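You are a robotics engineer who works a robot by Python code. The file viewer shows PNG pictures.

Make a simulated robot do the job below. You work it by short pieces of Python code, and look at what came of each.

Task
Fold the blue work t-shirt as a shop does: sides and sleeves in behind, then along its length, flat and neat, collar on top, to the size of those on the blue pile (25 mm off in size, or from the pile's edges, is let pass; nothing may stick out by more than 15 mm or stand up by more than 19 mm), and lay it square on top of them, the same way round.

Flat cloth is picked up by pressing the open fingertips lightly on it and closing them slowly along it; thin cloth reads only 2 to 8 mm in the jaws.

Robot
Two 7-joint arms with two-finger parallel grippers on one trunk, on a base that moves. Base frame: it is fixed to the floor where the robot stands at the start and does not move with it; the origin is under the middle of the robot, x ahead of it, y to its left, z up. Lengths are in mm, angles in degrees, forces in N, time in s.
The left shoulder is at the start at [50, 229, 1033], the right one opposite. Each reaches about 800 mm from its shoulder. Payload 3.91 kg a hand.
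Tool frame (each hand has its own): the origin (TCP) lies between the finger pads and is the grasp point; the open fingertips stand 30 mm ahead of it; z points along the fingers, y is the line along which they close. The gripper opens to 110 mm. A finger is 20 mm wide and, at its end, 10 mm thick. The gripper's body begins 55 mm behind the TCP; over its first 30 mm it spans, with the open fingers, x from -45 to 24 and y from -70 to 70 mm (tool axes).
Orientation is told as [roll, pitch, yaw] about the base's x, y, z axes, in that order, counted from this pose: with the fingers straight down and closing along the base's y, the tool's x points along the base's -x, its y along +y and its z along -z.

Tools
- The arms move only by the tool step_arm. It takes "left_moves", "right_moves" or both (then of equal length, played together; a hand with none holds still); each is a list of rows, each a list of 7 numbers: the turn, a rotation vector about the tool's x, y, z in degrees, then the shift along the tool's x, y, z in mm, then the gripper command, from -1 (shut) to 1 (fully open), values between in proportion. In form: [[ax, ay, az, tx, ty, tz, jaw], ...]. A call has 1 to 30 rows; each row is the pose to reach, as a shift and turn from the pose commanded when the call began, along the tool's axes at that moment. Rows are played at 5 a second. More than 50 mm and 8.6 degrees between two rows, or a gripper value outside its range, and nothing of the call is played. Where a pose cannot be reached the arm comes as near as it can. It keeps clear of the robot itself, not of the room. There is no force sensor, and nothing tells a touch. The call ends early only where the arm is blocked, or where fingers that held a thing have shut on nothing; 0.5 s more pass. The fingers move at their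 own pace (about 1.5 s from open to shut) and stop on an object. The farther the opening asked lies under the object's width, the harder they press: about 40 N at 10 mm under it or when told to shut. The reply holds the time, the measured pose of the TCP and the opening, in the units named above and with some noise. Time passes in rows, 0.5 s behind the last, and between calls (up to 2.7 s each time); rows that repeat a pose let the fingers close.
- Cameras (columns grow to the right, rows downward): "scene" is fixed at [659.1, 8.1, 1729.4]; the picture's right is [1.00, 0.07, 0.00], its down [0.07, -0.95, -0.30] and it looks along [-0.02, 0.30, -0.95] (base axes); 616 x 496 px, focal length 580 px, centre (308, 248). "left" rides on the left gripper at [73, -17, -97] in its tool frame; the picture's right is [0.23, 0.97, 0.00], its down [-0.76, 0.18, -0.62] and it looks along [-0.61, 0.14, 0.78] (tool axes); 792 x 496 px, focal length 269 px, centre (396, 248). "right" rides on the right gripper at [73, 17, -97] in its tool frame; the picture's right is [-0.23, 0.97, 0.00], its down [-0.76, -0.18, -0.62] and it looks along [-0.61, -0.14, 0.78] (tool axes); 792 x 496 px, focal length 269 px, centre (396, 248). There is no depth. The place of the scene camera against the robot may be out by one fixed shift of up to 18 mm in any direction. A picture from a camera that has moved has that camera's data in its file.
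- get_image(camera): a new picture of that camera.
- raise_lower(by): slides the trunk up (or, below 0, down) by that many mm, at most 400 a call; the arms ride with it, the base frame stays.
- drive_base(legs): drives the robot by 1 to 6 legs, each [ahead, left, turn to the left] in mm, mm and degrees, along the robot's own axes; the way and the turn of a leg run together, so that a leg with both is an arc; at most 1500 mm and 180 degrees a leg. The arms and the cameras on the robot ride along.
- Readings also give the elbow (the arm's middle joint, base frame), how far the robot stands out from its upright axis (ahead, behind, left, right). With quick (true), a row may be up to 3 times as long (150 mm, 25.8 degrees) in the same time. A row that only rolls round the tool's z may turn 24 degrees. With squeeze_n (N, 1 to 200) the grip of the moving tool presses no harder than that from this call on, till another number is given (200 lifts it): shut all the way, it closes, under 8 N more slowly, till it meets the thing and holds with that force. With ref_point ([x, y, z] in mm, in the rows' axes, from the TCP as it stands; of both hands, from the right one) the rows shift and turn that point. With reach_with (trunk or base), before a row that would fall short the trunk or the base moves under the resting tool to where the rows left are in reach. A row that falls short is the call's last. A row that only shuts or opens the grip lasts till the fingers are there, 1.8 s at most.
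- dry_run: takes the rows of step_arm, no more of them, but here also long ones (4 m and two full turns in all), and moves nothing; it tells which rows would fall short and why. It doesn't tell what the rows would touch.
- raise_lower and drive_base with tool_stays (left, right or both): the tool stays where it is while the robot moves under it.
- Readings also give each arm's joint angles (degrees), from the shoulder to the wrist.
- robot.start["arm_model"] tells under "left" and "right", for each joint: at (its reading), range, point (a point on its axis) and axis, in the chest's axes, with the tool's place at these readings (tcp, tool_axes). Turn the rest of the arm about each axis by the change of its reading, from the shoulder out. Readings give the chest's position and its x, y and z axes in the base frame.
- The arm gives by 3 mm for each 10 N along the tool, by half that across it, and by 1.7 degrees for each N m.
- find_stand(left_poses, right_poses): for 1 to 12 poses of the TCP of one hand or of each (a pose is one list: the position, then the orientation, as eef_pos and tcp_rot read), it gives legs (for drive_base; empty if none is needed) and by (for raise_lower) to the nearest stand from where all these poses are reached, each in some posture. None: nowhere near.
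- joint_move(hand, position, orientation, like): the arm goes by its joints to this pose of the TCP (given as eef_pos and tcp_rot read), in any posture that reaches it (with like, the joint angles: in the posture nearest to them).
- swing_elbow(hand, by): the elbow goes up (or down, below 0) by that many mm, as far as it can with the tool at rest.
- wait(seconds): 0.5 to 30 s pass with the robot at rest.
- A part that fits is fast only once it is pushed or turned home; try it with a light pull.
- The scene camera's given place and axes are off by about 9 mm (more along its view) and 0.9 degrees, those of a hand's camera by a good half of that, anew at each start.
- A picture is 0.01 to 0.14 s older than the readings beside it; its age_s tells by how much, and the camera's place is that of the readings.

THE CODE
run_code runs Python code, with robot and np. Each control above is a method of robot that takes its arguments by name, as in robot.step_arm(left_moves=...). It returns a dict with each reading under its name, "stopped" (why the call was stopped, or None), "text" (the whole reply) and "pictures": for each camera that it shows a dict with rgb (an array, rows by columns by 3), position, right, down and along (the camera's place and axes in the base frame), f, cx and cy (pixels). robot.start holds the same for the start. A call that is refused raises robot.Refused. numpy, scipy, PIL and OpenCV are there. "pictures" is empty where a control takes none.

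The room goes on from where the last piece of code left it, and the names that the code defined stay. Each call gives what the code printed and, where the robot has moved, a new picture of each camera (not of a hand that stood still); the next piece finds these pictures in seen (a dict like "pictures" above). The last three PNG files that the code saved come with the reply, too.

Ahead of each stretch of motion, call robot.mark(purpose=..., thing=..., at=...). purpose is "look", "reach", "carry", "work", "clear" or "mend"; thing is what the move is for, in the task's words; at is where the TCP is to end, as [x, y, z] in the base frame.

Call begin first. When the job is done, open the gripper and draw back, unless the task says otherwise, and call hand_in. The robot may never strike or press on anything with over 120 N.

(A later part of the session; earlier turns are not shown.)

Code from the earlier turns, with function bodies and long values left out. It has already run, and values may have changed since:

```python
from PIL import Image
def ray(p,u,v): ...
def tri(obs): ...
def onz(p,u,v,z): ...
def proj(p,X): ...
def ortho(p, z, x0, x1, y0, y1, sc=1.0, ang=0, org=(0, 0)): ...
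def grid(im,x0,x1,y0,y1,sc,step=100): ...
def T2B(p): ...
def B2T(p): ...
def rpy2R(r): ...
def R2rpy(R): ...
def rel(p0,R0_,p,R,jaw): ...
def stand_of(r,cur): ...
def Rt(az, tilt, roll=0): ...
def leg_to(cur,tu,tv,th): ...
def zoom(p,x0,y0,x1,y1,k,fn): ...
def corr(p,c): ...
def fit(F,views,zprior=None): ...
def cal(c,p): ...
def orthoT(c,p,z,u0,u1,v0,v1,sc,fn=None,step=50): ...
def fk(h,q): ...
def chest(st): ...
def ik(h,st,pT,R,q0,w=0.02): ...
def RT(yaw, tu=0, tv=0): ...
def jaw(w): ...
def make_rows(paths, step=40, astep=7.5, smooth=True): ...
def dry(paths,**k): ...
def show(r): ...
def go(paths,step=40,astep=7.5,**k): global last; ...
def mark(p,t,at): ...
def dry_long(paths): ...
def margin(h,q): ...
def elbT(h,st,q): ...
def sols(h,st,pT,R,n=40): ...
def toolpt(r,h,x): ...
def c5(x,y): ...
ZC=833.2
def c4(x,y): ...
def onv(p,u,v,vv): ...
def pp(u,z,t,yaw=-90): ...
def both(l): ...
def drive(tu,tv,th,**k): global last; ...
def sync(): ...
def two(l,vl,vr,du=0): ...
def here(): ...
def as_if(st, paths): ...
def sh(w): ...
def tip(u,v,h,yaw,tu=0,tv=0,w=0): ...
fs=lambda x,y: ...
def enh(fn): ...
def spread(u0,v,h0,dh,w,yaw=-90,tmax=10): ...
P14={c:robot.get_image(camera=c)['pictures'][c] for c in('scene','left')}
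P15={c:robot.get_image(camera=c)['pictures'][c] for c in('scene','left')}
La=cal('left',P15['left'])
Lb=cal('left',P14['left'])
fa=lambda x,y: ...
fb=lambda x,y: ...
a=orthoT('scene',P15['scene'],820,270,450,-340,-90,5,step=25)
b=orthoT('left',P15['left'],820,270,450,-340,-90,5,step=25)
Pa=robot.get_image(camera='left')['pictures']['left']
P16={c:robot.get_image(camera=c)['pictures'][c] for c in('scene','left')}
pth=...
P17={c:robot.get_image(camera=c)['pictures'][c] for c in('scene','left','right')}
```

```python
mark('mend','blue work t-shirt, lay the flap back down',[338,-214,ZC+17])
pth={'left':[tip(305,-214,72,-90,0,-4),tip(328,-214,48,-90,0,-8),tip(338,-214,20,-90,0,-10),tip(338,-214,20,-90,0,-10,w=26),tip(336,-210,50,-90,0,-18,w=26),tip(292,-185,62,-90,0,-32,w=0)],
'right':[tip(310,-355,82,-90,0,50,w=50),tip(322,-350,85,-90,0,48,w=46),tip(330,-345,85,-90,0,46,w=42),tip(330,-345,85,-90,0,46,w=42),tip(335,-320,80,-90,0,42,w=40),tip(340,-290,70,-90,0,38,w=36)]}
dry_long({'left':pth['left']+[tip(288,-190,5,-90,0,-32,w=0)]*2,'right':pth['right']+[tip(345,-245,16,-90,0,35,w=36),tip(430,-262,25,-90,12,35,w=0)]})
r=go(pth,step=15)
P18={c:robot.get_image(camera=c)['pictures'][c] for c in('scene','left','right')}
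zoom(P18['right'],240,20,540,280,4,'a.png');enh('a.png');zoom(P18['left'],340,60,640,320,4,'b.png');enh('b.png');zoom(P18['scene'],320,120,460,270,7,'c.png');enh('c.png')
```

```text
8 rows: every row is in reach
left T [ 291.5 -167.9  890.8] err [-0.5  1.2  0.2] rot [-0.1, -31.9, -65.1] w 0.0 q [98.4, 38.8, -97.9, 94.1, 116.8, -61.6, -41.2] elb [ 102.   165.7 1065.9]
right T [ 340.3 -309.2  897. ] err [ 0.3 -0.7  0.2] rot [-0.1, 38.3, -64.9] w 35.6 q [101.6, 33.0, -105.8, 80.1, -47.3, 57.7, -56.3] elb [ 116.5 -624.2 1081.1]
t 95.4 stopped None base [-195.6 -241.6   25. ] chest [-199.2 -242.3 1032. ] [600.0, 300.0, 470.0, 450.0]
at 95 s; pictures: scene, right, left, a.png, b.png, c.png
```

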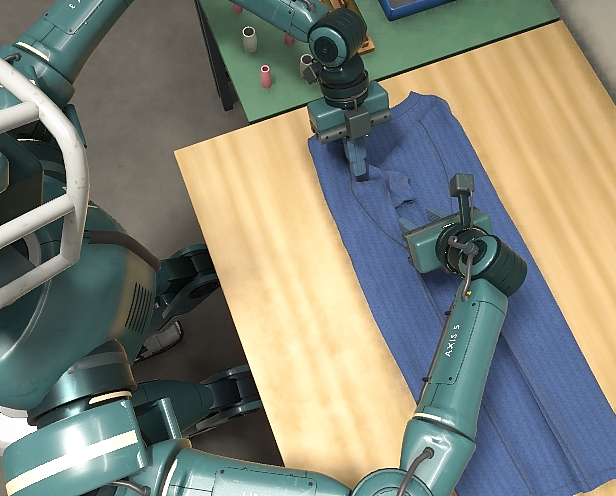

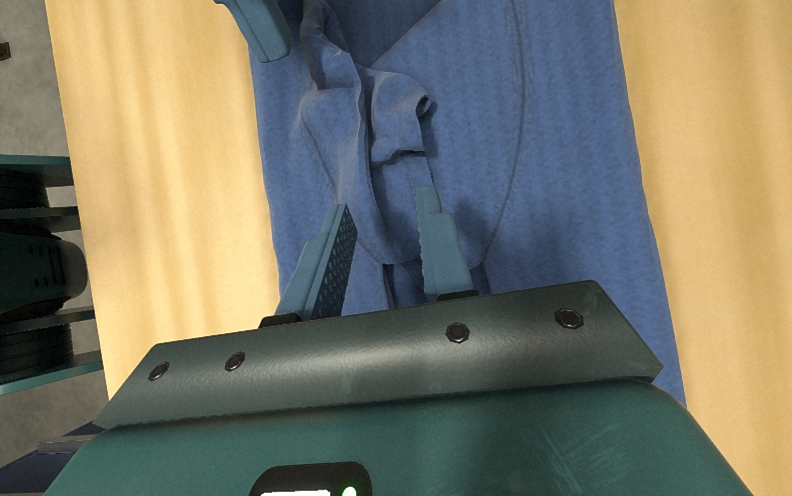

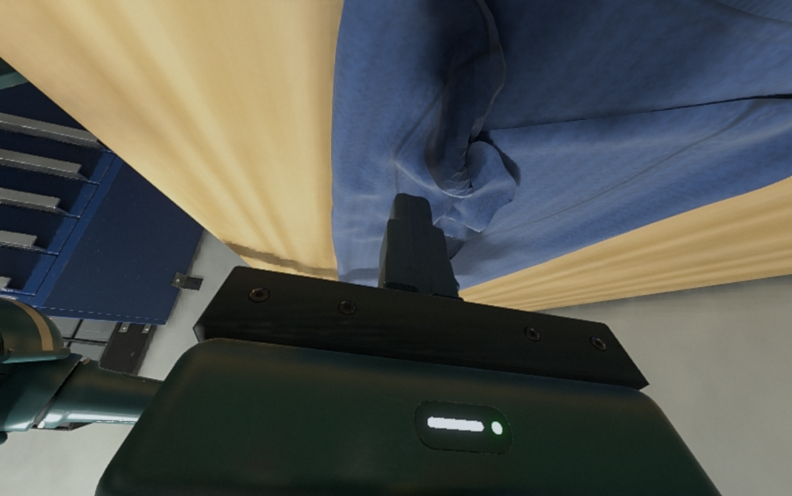

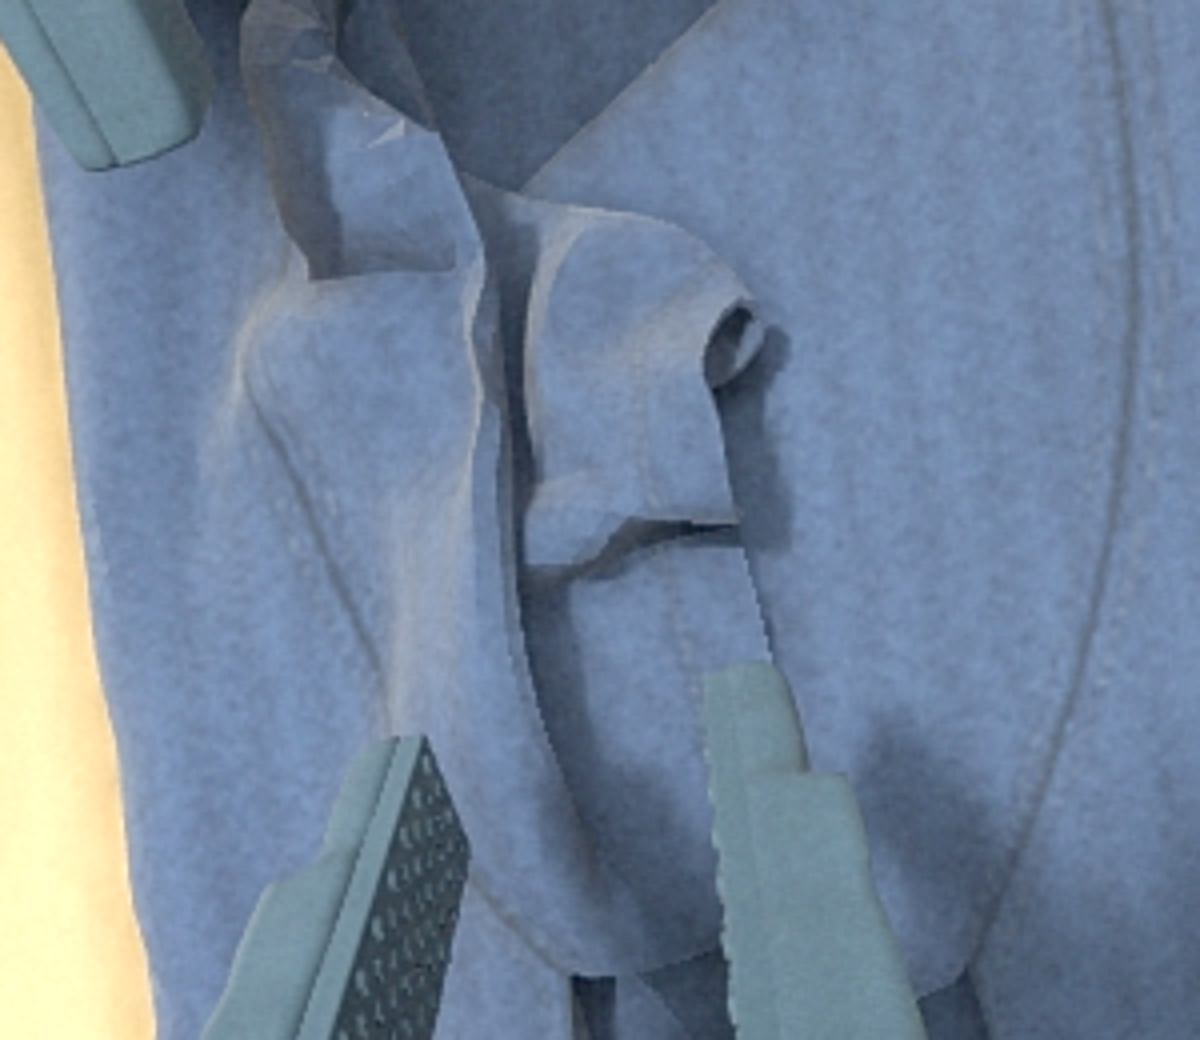

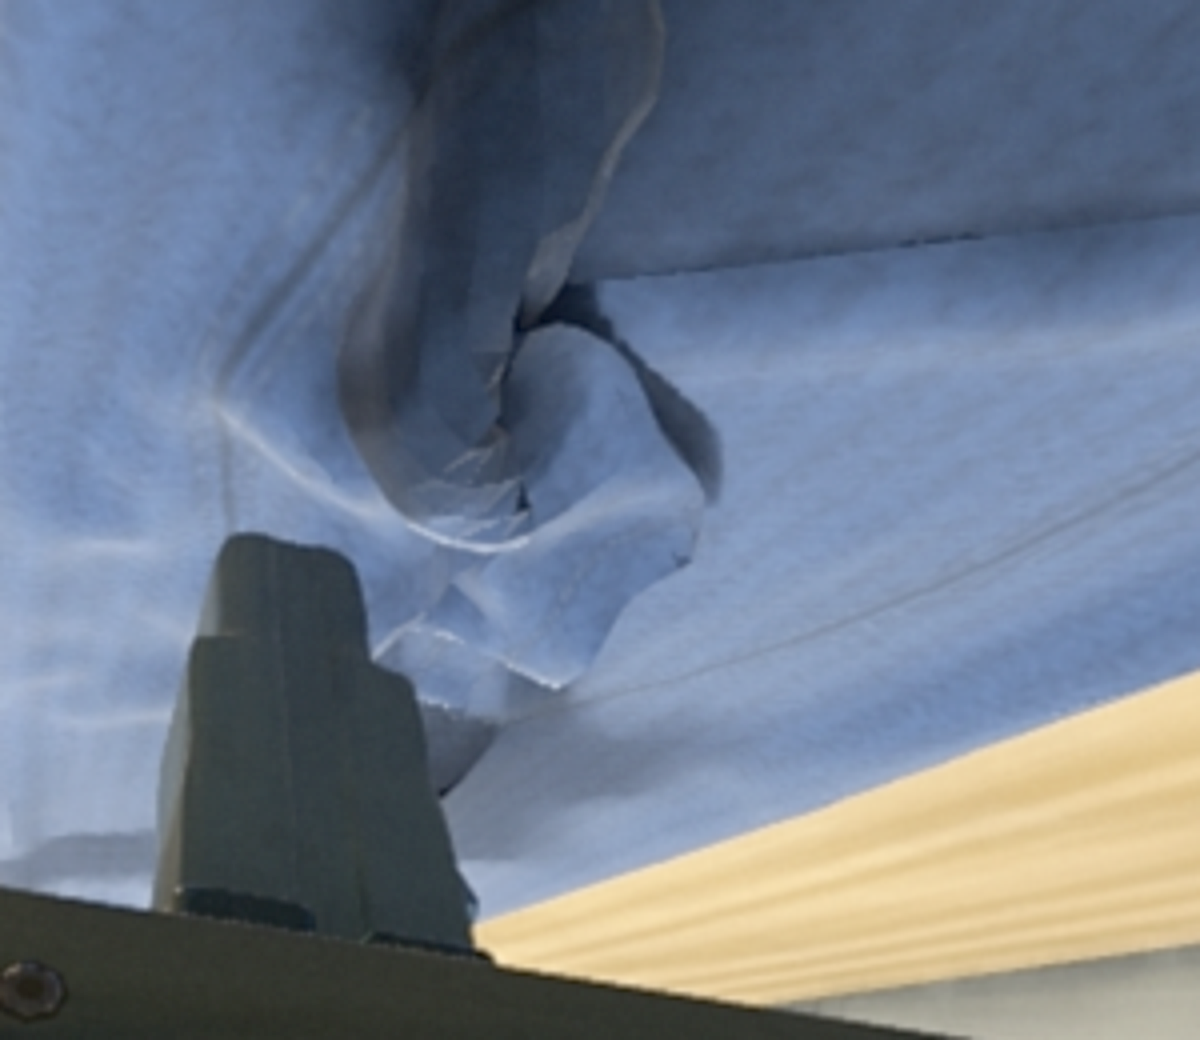

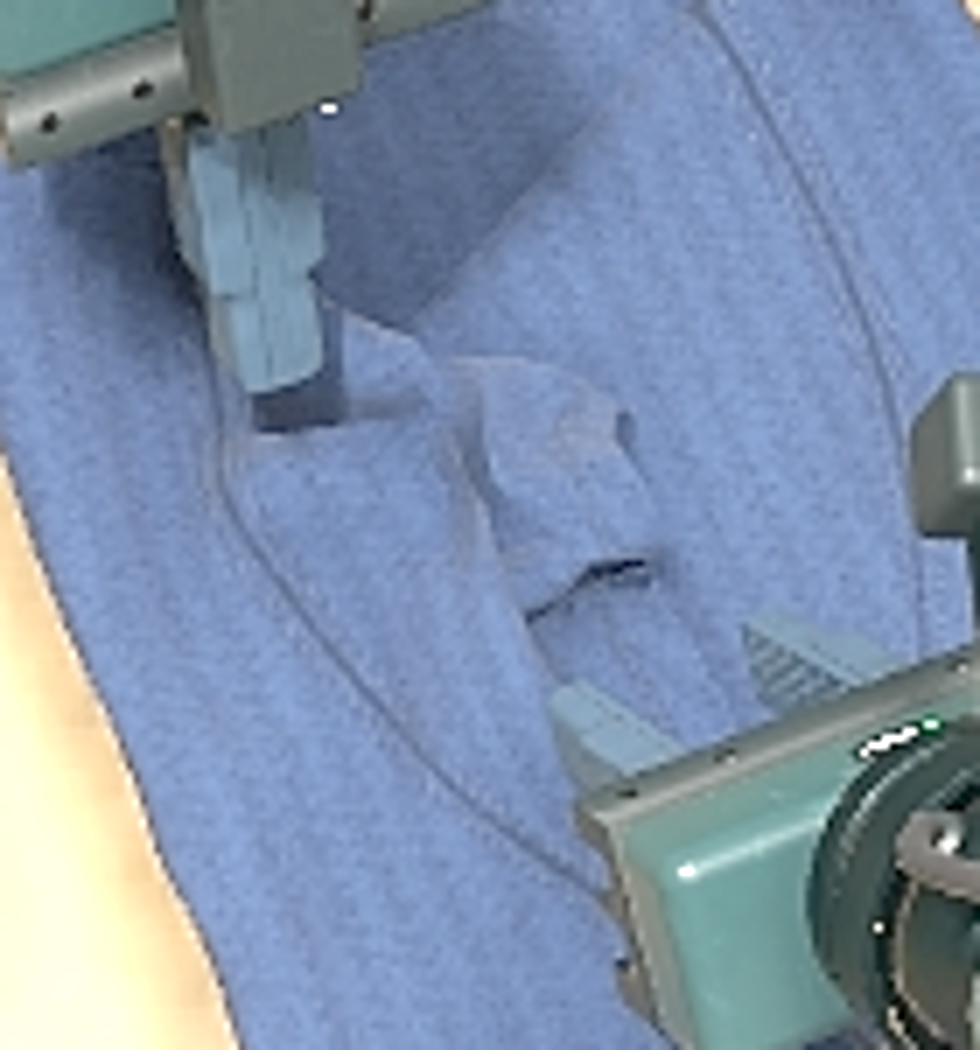

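```python
Rc=cal('right',P18['right']);Lc=cal('left',P18['left']);Sc=cal('scene',P18['scene'])
fr=lambda x,y:(240+x/4,20+y/4);fl=lambda x,y:(340+x/4,60+y/4);fs=lambda x,y:(320+x/7,120+y/7)
for n,o in dict(tipc=[(Rc,*fr(748,300)),(Sc,*fs(622,410)),(Lc,*fl(700,490))],rim=[(Rc,*fr(738,522)),(Sc,*fs(650,560)),(Lc,*fl(560,688))],rimRL=[(Rc,*fr(738,522)),(Lc,*fl(560,688))],tipRL=[(Rc,*fr(748,300)),(Lc,*fl(700,490))],pl=[(Rc,*fr(528,565)),(Sc,*fs(527,612))],kink=[(Rc,*fr(243,370)),(Sc,*fs(225,490)),(Lc,*fl(215,400))],leaf=[(Rc,*fr(312,280)),(Sc,*fs(255,432))]).items():
    x,e=tri(o);print(n,B2T(x),e)
a=orthoT('scene',P18['scene'],822,230,450,-350,-110,4,step=25);b=orthoT('right',P18['right'],822,230,450,-350,-110,4,step=25)
Image.fromarray(np.hstack([a,b])).save('a.png');enh('a.png')
```

```text
tipc [ 375.7 -204.2  812.7] [3.5, 3.9, 1.1]
rim [ 365.2 -248.8  834.5] [1.1, 5.3, 5.7]
rimRL [ 367.1 -247.4  836.4] [3.0, 3.0]
tipRL [ 373.9 -201.3  813.6] [0.2, 0.2]
pl [ 328.6 -250.4  836.1] [2.8, 2.8]
kink [ 279.8 -194.9  823.3] [0.4, 1.2, 1.5]
leaf [ 293.4 -180.3  817.8] [1.9, 1.9]
at 95 s; pictures: a.png
```

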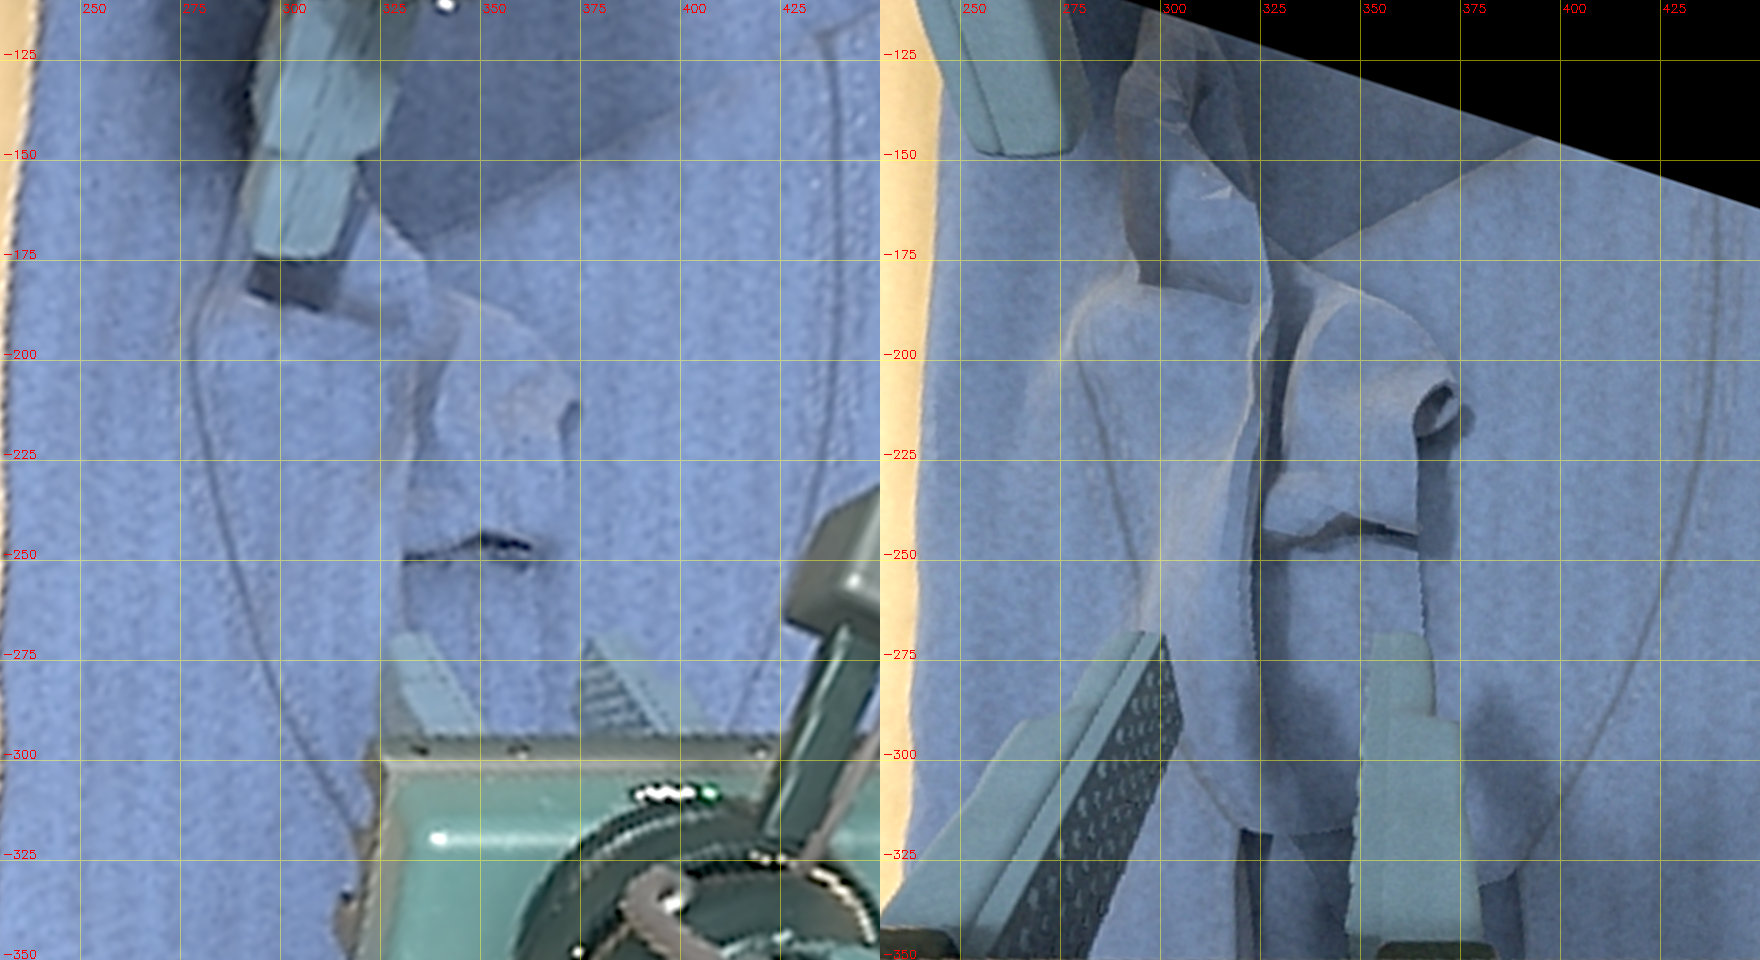

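```python
pth={'left':[tip(325,-195,75,-135,8,-15,w=30),tip(358,-213,52,-180,15,0,w=52),tip(360,-213,14,-180,15,0,w=52)],
'right':[tip(340,-365,85,-90,0,45,w=40),tip(340,-400,80,-90,0,52,w=40),tip(340,-400,80,-90,0,52,w=40)]}
dry_long({'left':pth['left']+[tip(445,-210,25,-180,20,0,w=0)],'right':pth['right']+[pth['right'][-1]]})
mark('mend','blue work t-shirt, end of the sleeve',pth['left'][-1][0])
r=go(pth,step=[30,30,12],astep=8.4)
r=go({'left':[tip(360,-213,14,-180,15,0,w=w) for w in (44,36,28,21,14,0,0)]})
r=go({'left':[tip(366,-213,34,-180,15,0),tip(392,-212,50,-180,17,0)]},step=12)
P19={c:robot.get_image(camera=c)['pictures'][c] for c in('scene','left','right')}
zoom(P19['right'],260,0,560,200,4,'a.png');enh('a.png');zoom(P19['left'],220,60,600,320,4,'b.png');enh('b.png')
```

```text
4 rows: every row is in reach
left T [ 351.8 -212.2  846. ] err [-0.4  0.8 -0.2] rot [-0.1, 15.0, -155.1] w 52.2 q [101.1, 13.8, -106.7, 79.8, 89.3, -72.0, -113.4] elb [ 151.5   42.2 1085.2]
right T [ 339.9 -424.3  902.6] err [-0.1 -0.7  0.9] rot [0.1, 51.9, -64.9] w 38.6 q [94.4, 49.7, -99.2, 77.8, -35.9, 65.2, -76.3] elb [  65.7 -695.6 1044.8]
t 99.2 stopped None base [-195.6 -241.6   25. ] chest [-199.1 -242.5 1032. ] [620.0, 300.0, 350.0, 520.0]
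left T [ 351.6 -212.3  846.4] err [-0.6  0.7  0.2] rot [-0.1, 15.0, -155.1] w 3.6 q [101.2, 13.8, -106.7, 79.8, 89.3, -72.1, -113.3] elb [ 151.7   42.3 1086.1]
right T [ 340.  -424.4  902.6] err [ 0.  -0.7  0.9] rot [0.1, 51.9, -64.9] w 38.6 q [94.4, 49.7, -99.2, 77.8, -35.9, 65.2, -76.3] elb [  65.7 -695.6 1044.8]
t 125.3 stopped None base [-195.6 -241.6   25. ] chest [-199.1 -242.5 1032. ] [620.0, 300.0, 350.0, 520.0]
left T [ 382.9 -211.9  881.9] err [-0.3  0.1  0. ] rot [0.0, 17.0, -155.1] w 3.6 q [103.4, 11.5, -105.6, 72.0, 91.7, -73.4, -119.3] elb [ 151.1   29.3 1098.9]
right T [ 340.  -424.4  902.5] err [ 0.  -0.7  0.8] rot [0.1, 51.9, -64.9] w 38.6 q [94.3, 49.7, -99.2, 77.8, -35.9, 65.1, -76.3] elb [  65.7 -695.6 1044.8]
t 126.8 stopped None base [-195.6 -241.6   25. ] chest [-199.1 -242.5 1032.5] [640.0, 300.0, 340.0, 520.0]
at 128 s; pictures: scene, right, left, a.png, b.png
```

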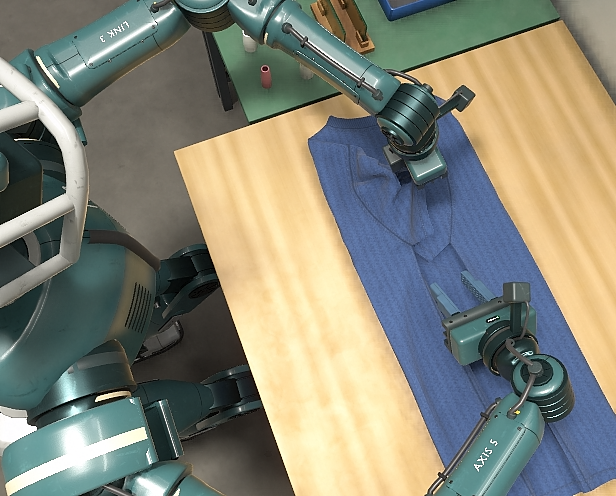

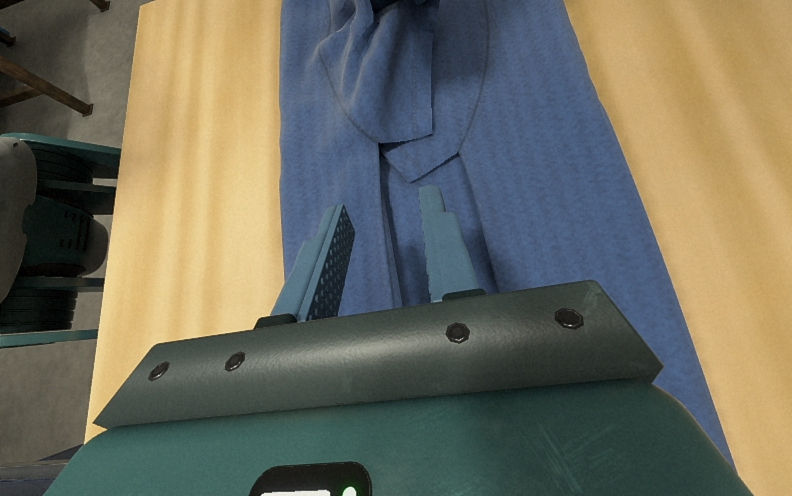

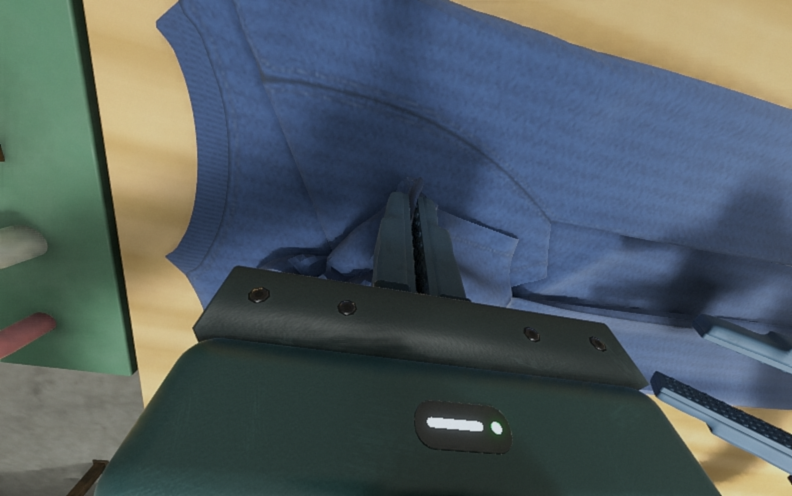

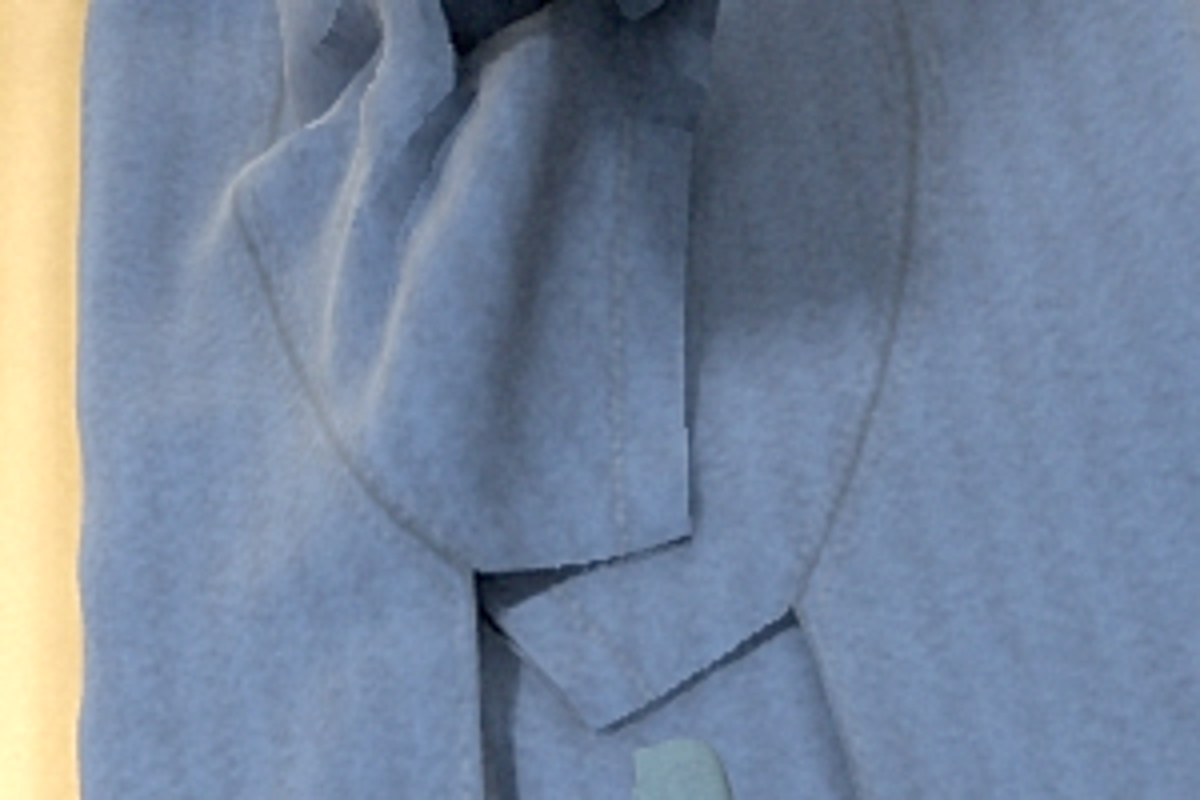

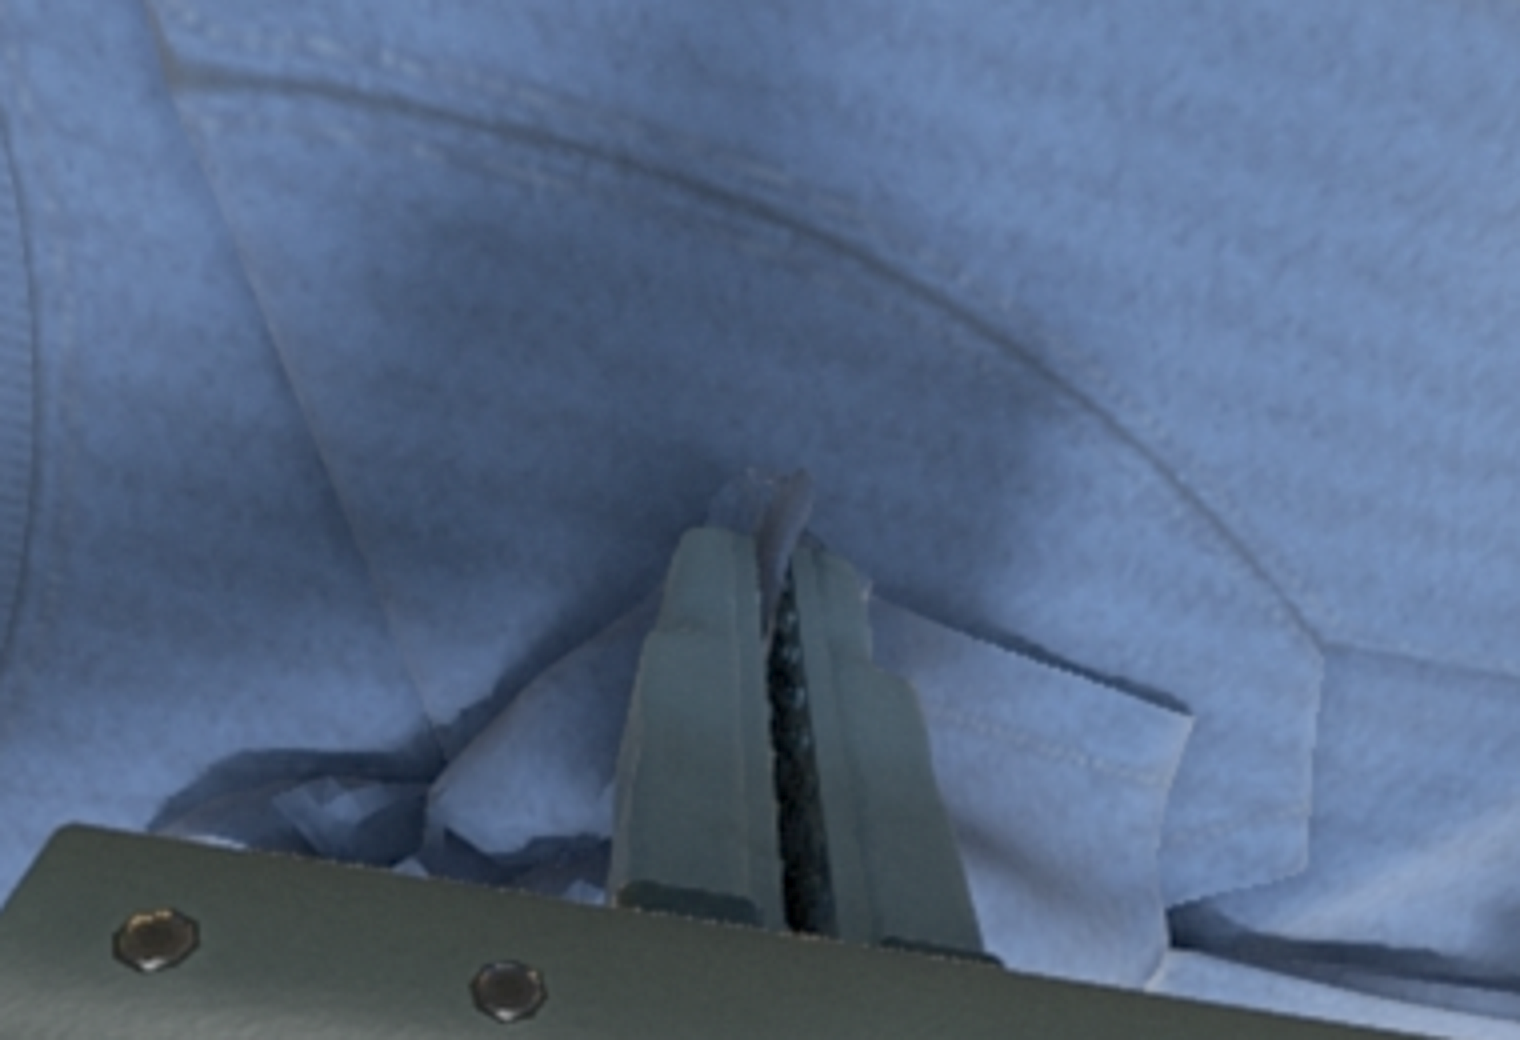

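```python
mark('mend','blue work t-shirt, draw the sleeve out flat',[425,-217,ZC+35])
r=go({'left':[tip(412,-215,46,-180,18,0),tip(430,-217,34,-180,19,0)]},step=10)
P20={c:robot.get_image(camera=c)['pictures'][c] for c in('scene','left','right')}
zoom(P20['scene'],290,80,500,290,5,'a.png');zoom(P20['right'],260,0,560,200,4,'b.png');enh('b.png')
```

```text
left T [ 419.2 -216.9  864.8] err [-1.   0.1 -0.8] rot [0.2, 19.1, -155.1] w 3.6 q [99.6, 7.1, -105.5, 61.1, 89.7, -70.8, -124.8] elb [ 157.4    5.4 1079.1]
right T [ 339.9 -424.4  902.6] err [-0.1 -0.8  0.9] rot [0.1, 51.9, -64.9] w 38.6 q [94.3, 49.7, -99.2, 77.8, -35.9, 65.1, -76.3] elb [  65.8 -695.4 1046. ]
t 129.7 stopped None base [-195.6 -241.6   25. ] chest [-199.2 -242.4 1032.5] [680.0, 300.0, 320.0, 520.0]
at 130 s; pictures: scene, left, a.png, b.png
```

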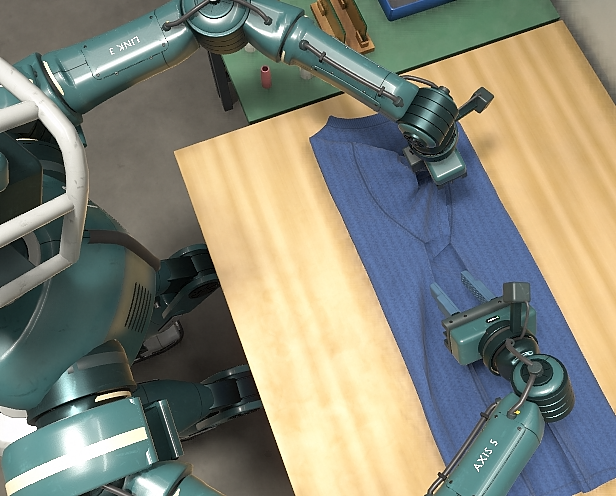

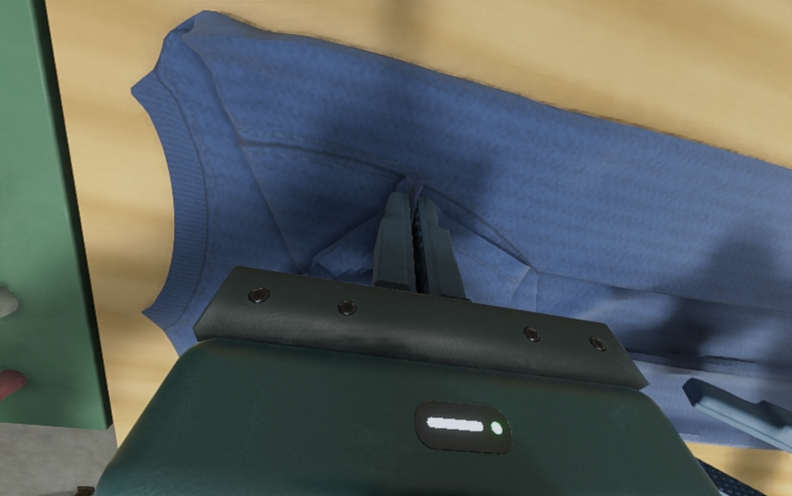

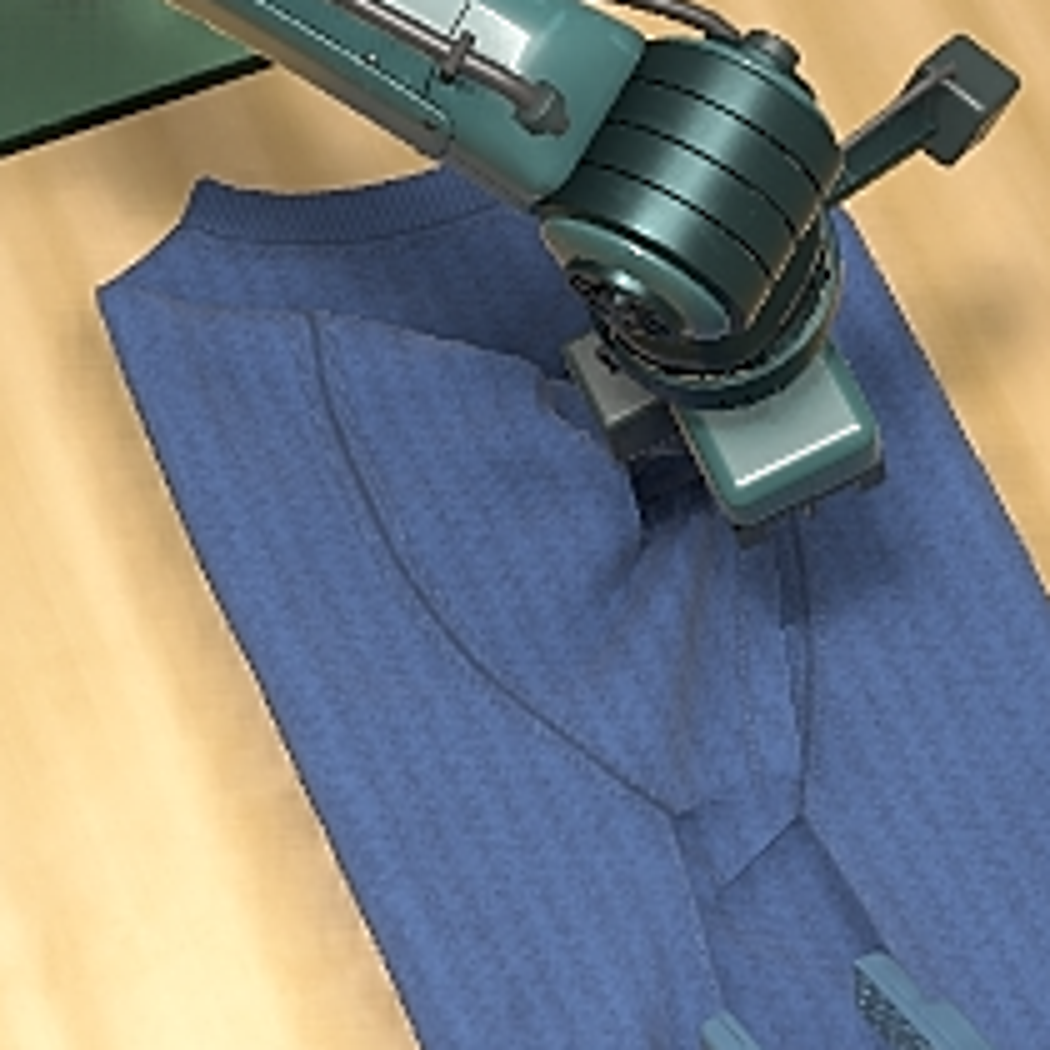

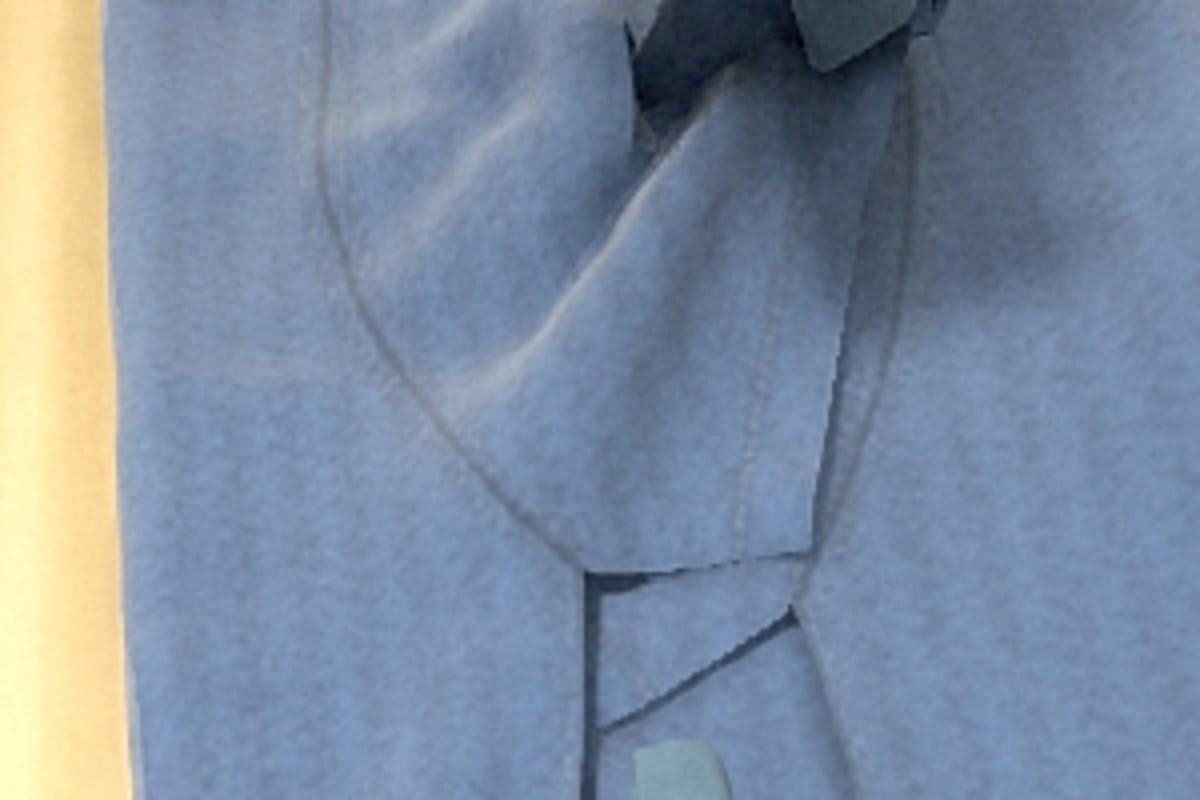

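```python
a=orthoT('scene',P20['scene'],808,200,550,-800,-20,1.5)
r=go({'left':[tip(434,-230,32,-180,19,0),tip(440,-243,28,-180,20,0)]},step=8)
P21={c:robot.get_image(camera=c)['pictures'][c] for c in('scene','left','right')}
b=orthoT('scene',P21['scene'],808,200,550,-800,-20,1.5)
Image.fromarray(np.hstack([a,b])).save('c.png')
zoom(P21['scene'],290,80,500,290,5,'a.png');zoom(P21['right'],260,0,560,200,4,'b.png');enh('b.png')
```

```text
left T [ 429.1 -242.9  859.8] err [-0.6  0.1  0.4] rot [0.0, 19.8, -155.2] w 3.6 q [97.8, 1.4, -104.9, 53.6, 89.1, -70.7, -126.2] elb [ 158.5  -25.2 1069.9]
right T [ 340.  -424.4  902.6] err [ 0.  -0.7  0.9] rot [0.1, 51.9, -64.9] w 38.6 q [94.3, 49.7, -99.2, 77.8, -35.9, 65.1, -76.3] elb [  66.2 -694.7 1046. ]
t 131.0 stopped None base [-195.6 -241.6   25. ] chest [-199.1 -242.5 1032.5] [680.0, 300.0, 300.0, 520.0]
at 132 s; pictures: scene, left, c.png, a.png, b.png
```

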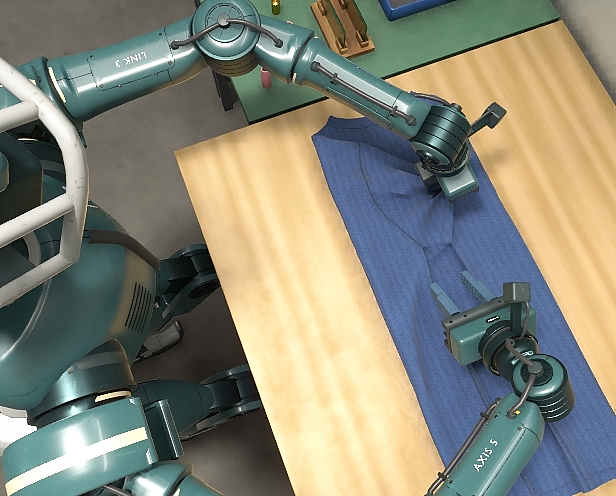

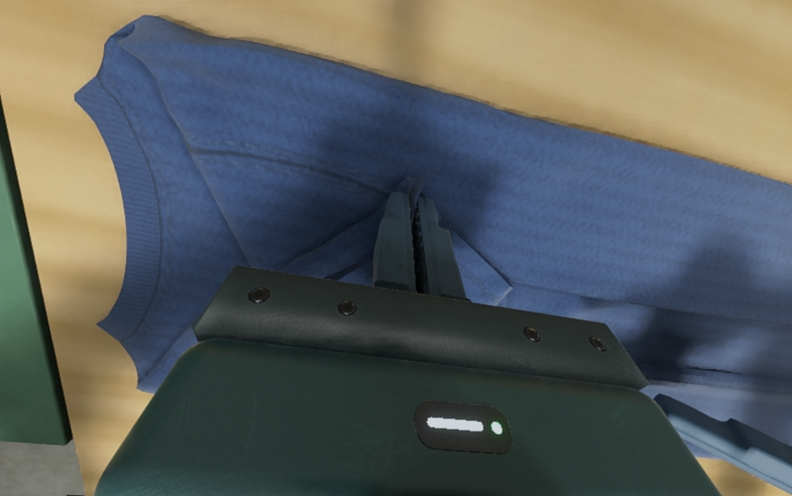

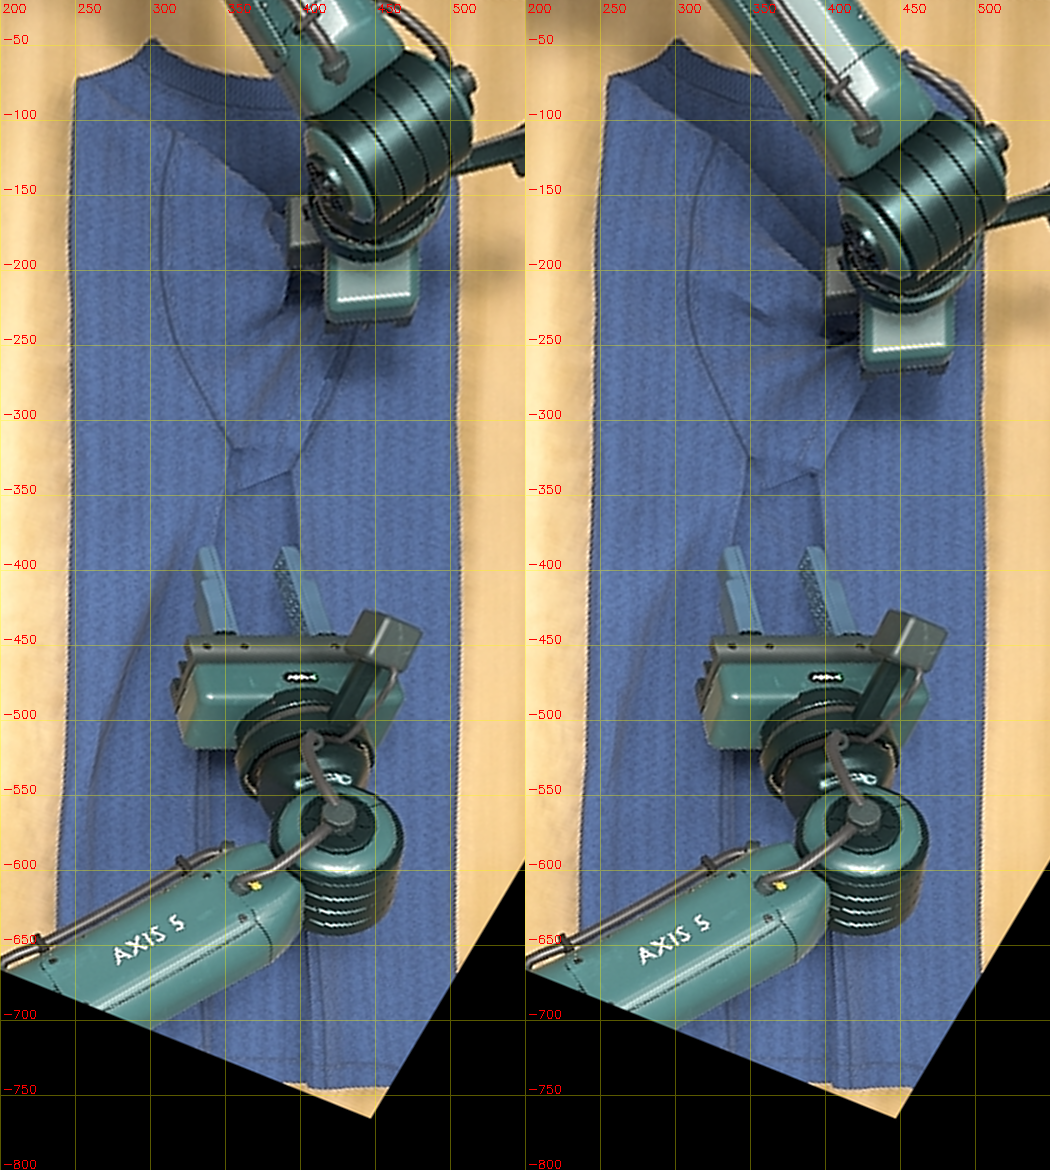

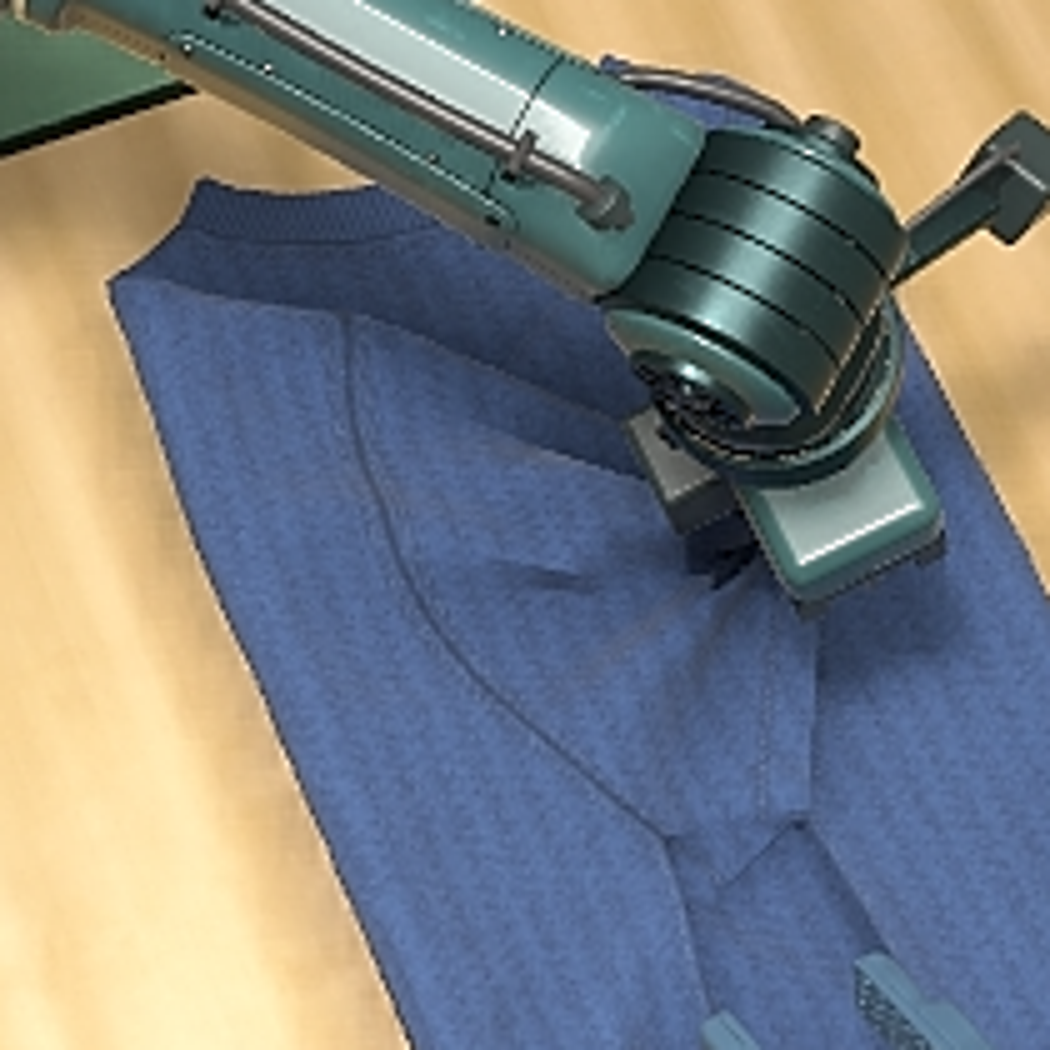

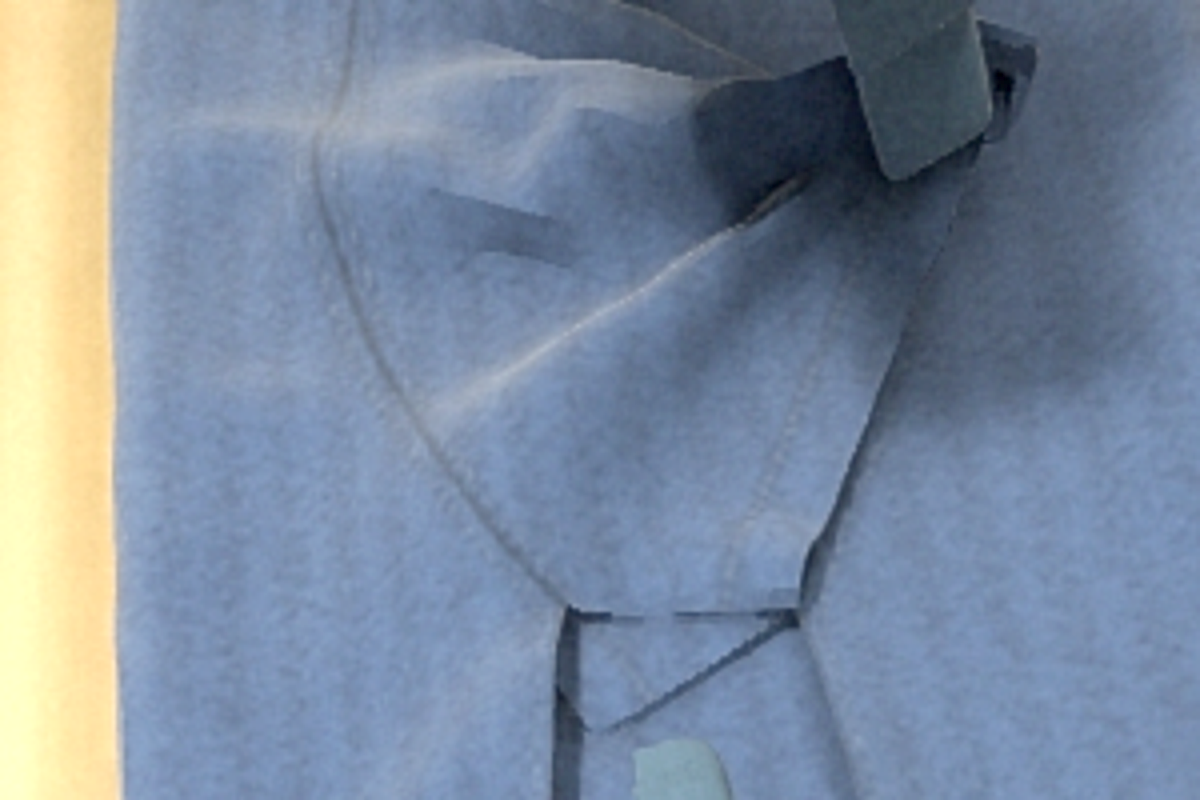

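```python
mark('mend','blue work t-shirt, restore the second fold line',[320,-232,ZC+155])
r=go({'left':[tip(420,-238,62,-180,18,0),tip(385,-234,110,-180,14,0),tip(345,-231,143,-180,10,0),tip(310,-230,160,-180,6,0)]},step=18)
P22={c:robot.get_image(camera=c)['pictures'][c] for c in('scene',)}
a=orthoT('scene',P22['scene'],808,200,550,-800,-20,1.5)
mark('mend','blue work t-shirt, lay the sleeve flat',[414,-232,ZC+25])
r=go({'left':[tip(350,-231,135,-180,10,0),tip(385,-232,97,-180,14,0),tip(405,-232,58,-180,17,0),tip(414,-232,22,-180,18,0)]},step=18)
P23={c:robot.get_image(camera=c)['pictures'][c] for c in('scene','left','right')}
b=orthoT('scene',P23['scene'],808,200,550,-800,-20,1.5)
Image.fromarray(np.hstack([a,b])).save('c.png')
zoom(P23['scene'],290,80,500,290,5,'a.png');zoom(P23['right'],260,0,560,200,4,'b.png');enh('b.png')
```

```text
left T [ 306.3 -229.2  992.9] err [-0.5  0.8 -0.1] rot [0.0, 5.9, -155.0] w 3.6 q [112.3, 11.5, -95.2, 74.9, 106.0, -92.4, -117.0] elb [ 136.6   28.4 1148.1]
right T [ 340.  -424.4  902.5] err [ 0.  -0.7  0.8] rot [0.1, 51.9, -64.9] w 38.6 q [94.2, 49.7, -99.2, 77.8, -35.9, 65.1, -76.4] elb [  66.2 -694.7 1046. ]
t 135.9 stopped None base [-195.6 -241.6   25. ] chest [-199.3 -242.4 1033.1] [600.0, 300.0, 330.0, 520.0]
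left T [ 404.7 -231.7  853.1] err [-0.1  0.3 -0.6] rot [0.0, 17.7, -155.0] w 3.6 q [98.8, 5.9, -105.5, 62.6, 89.5, -71.4, -121.9] elb [ 158.    -0.6 1073.9]
right T [ 340.  -424.4  902.5] err [ 0.  -0.7  0.8] rot [0.1, 51.9, -64.9] w 38.6 q [94.3, 49.7, -99.2, 77.8, -35.9, 65.1, -76.3] elb [  65.6 -695.5 1044.9]
t 139.0 stopped None base [-195.6 -241.6   25. ] chest [-199.3 -242.4 1032.7] [660.0, 300.0, 310.0, 520.0]
at 139 s; pictures: scene, left, c.png, a.png, b.png
```

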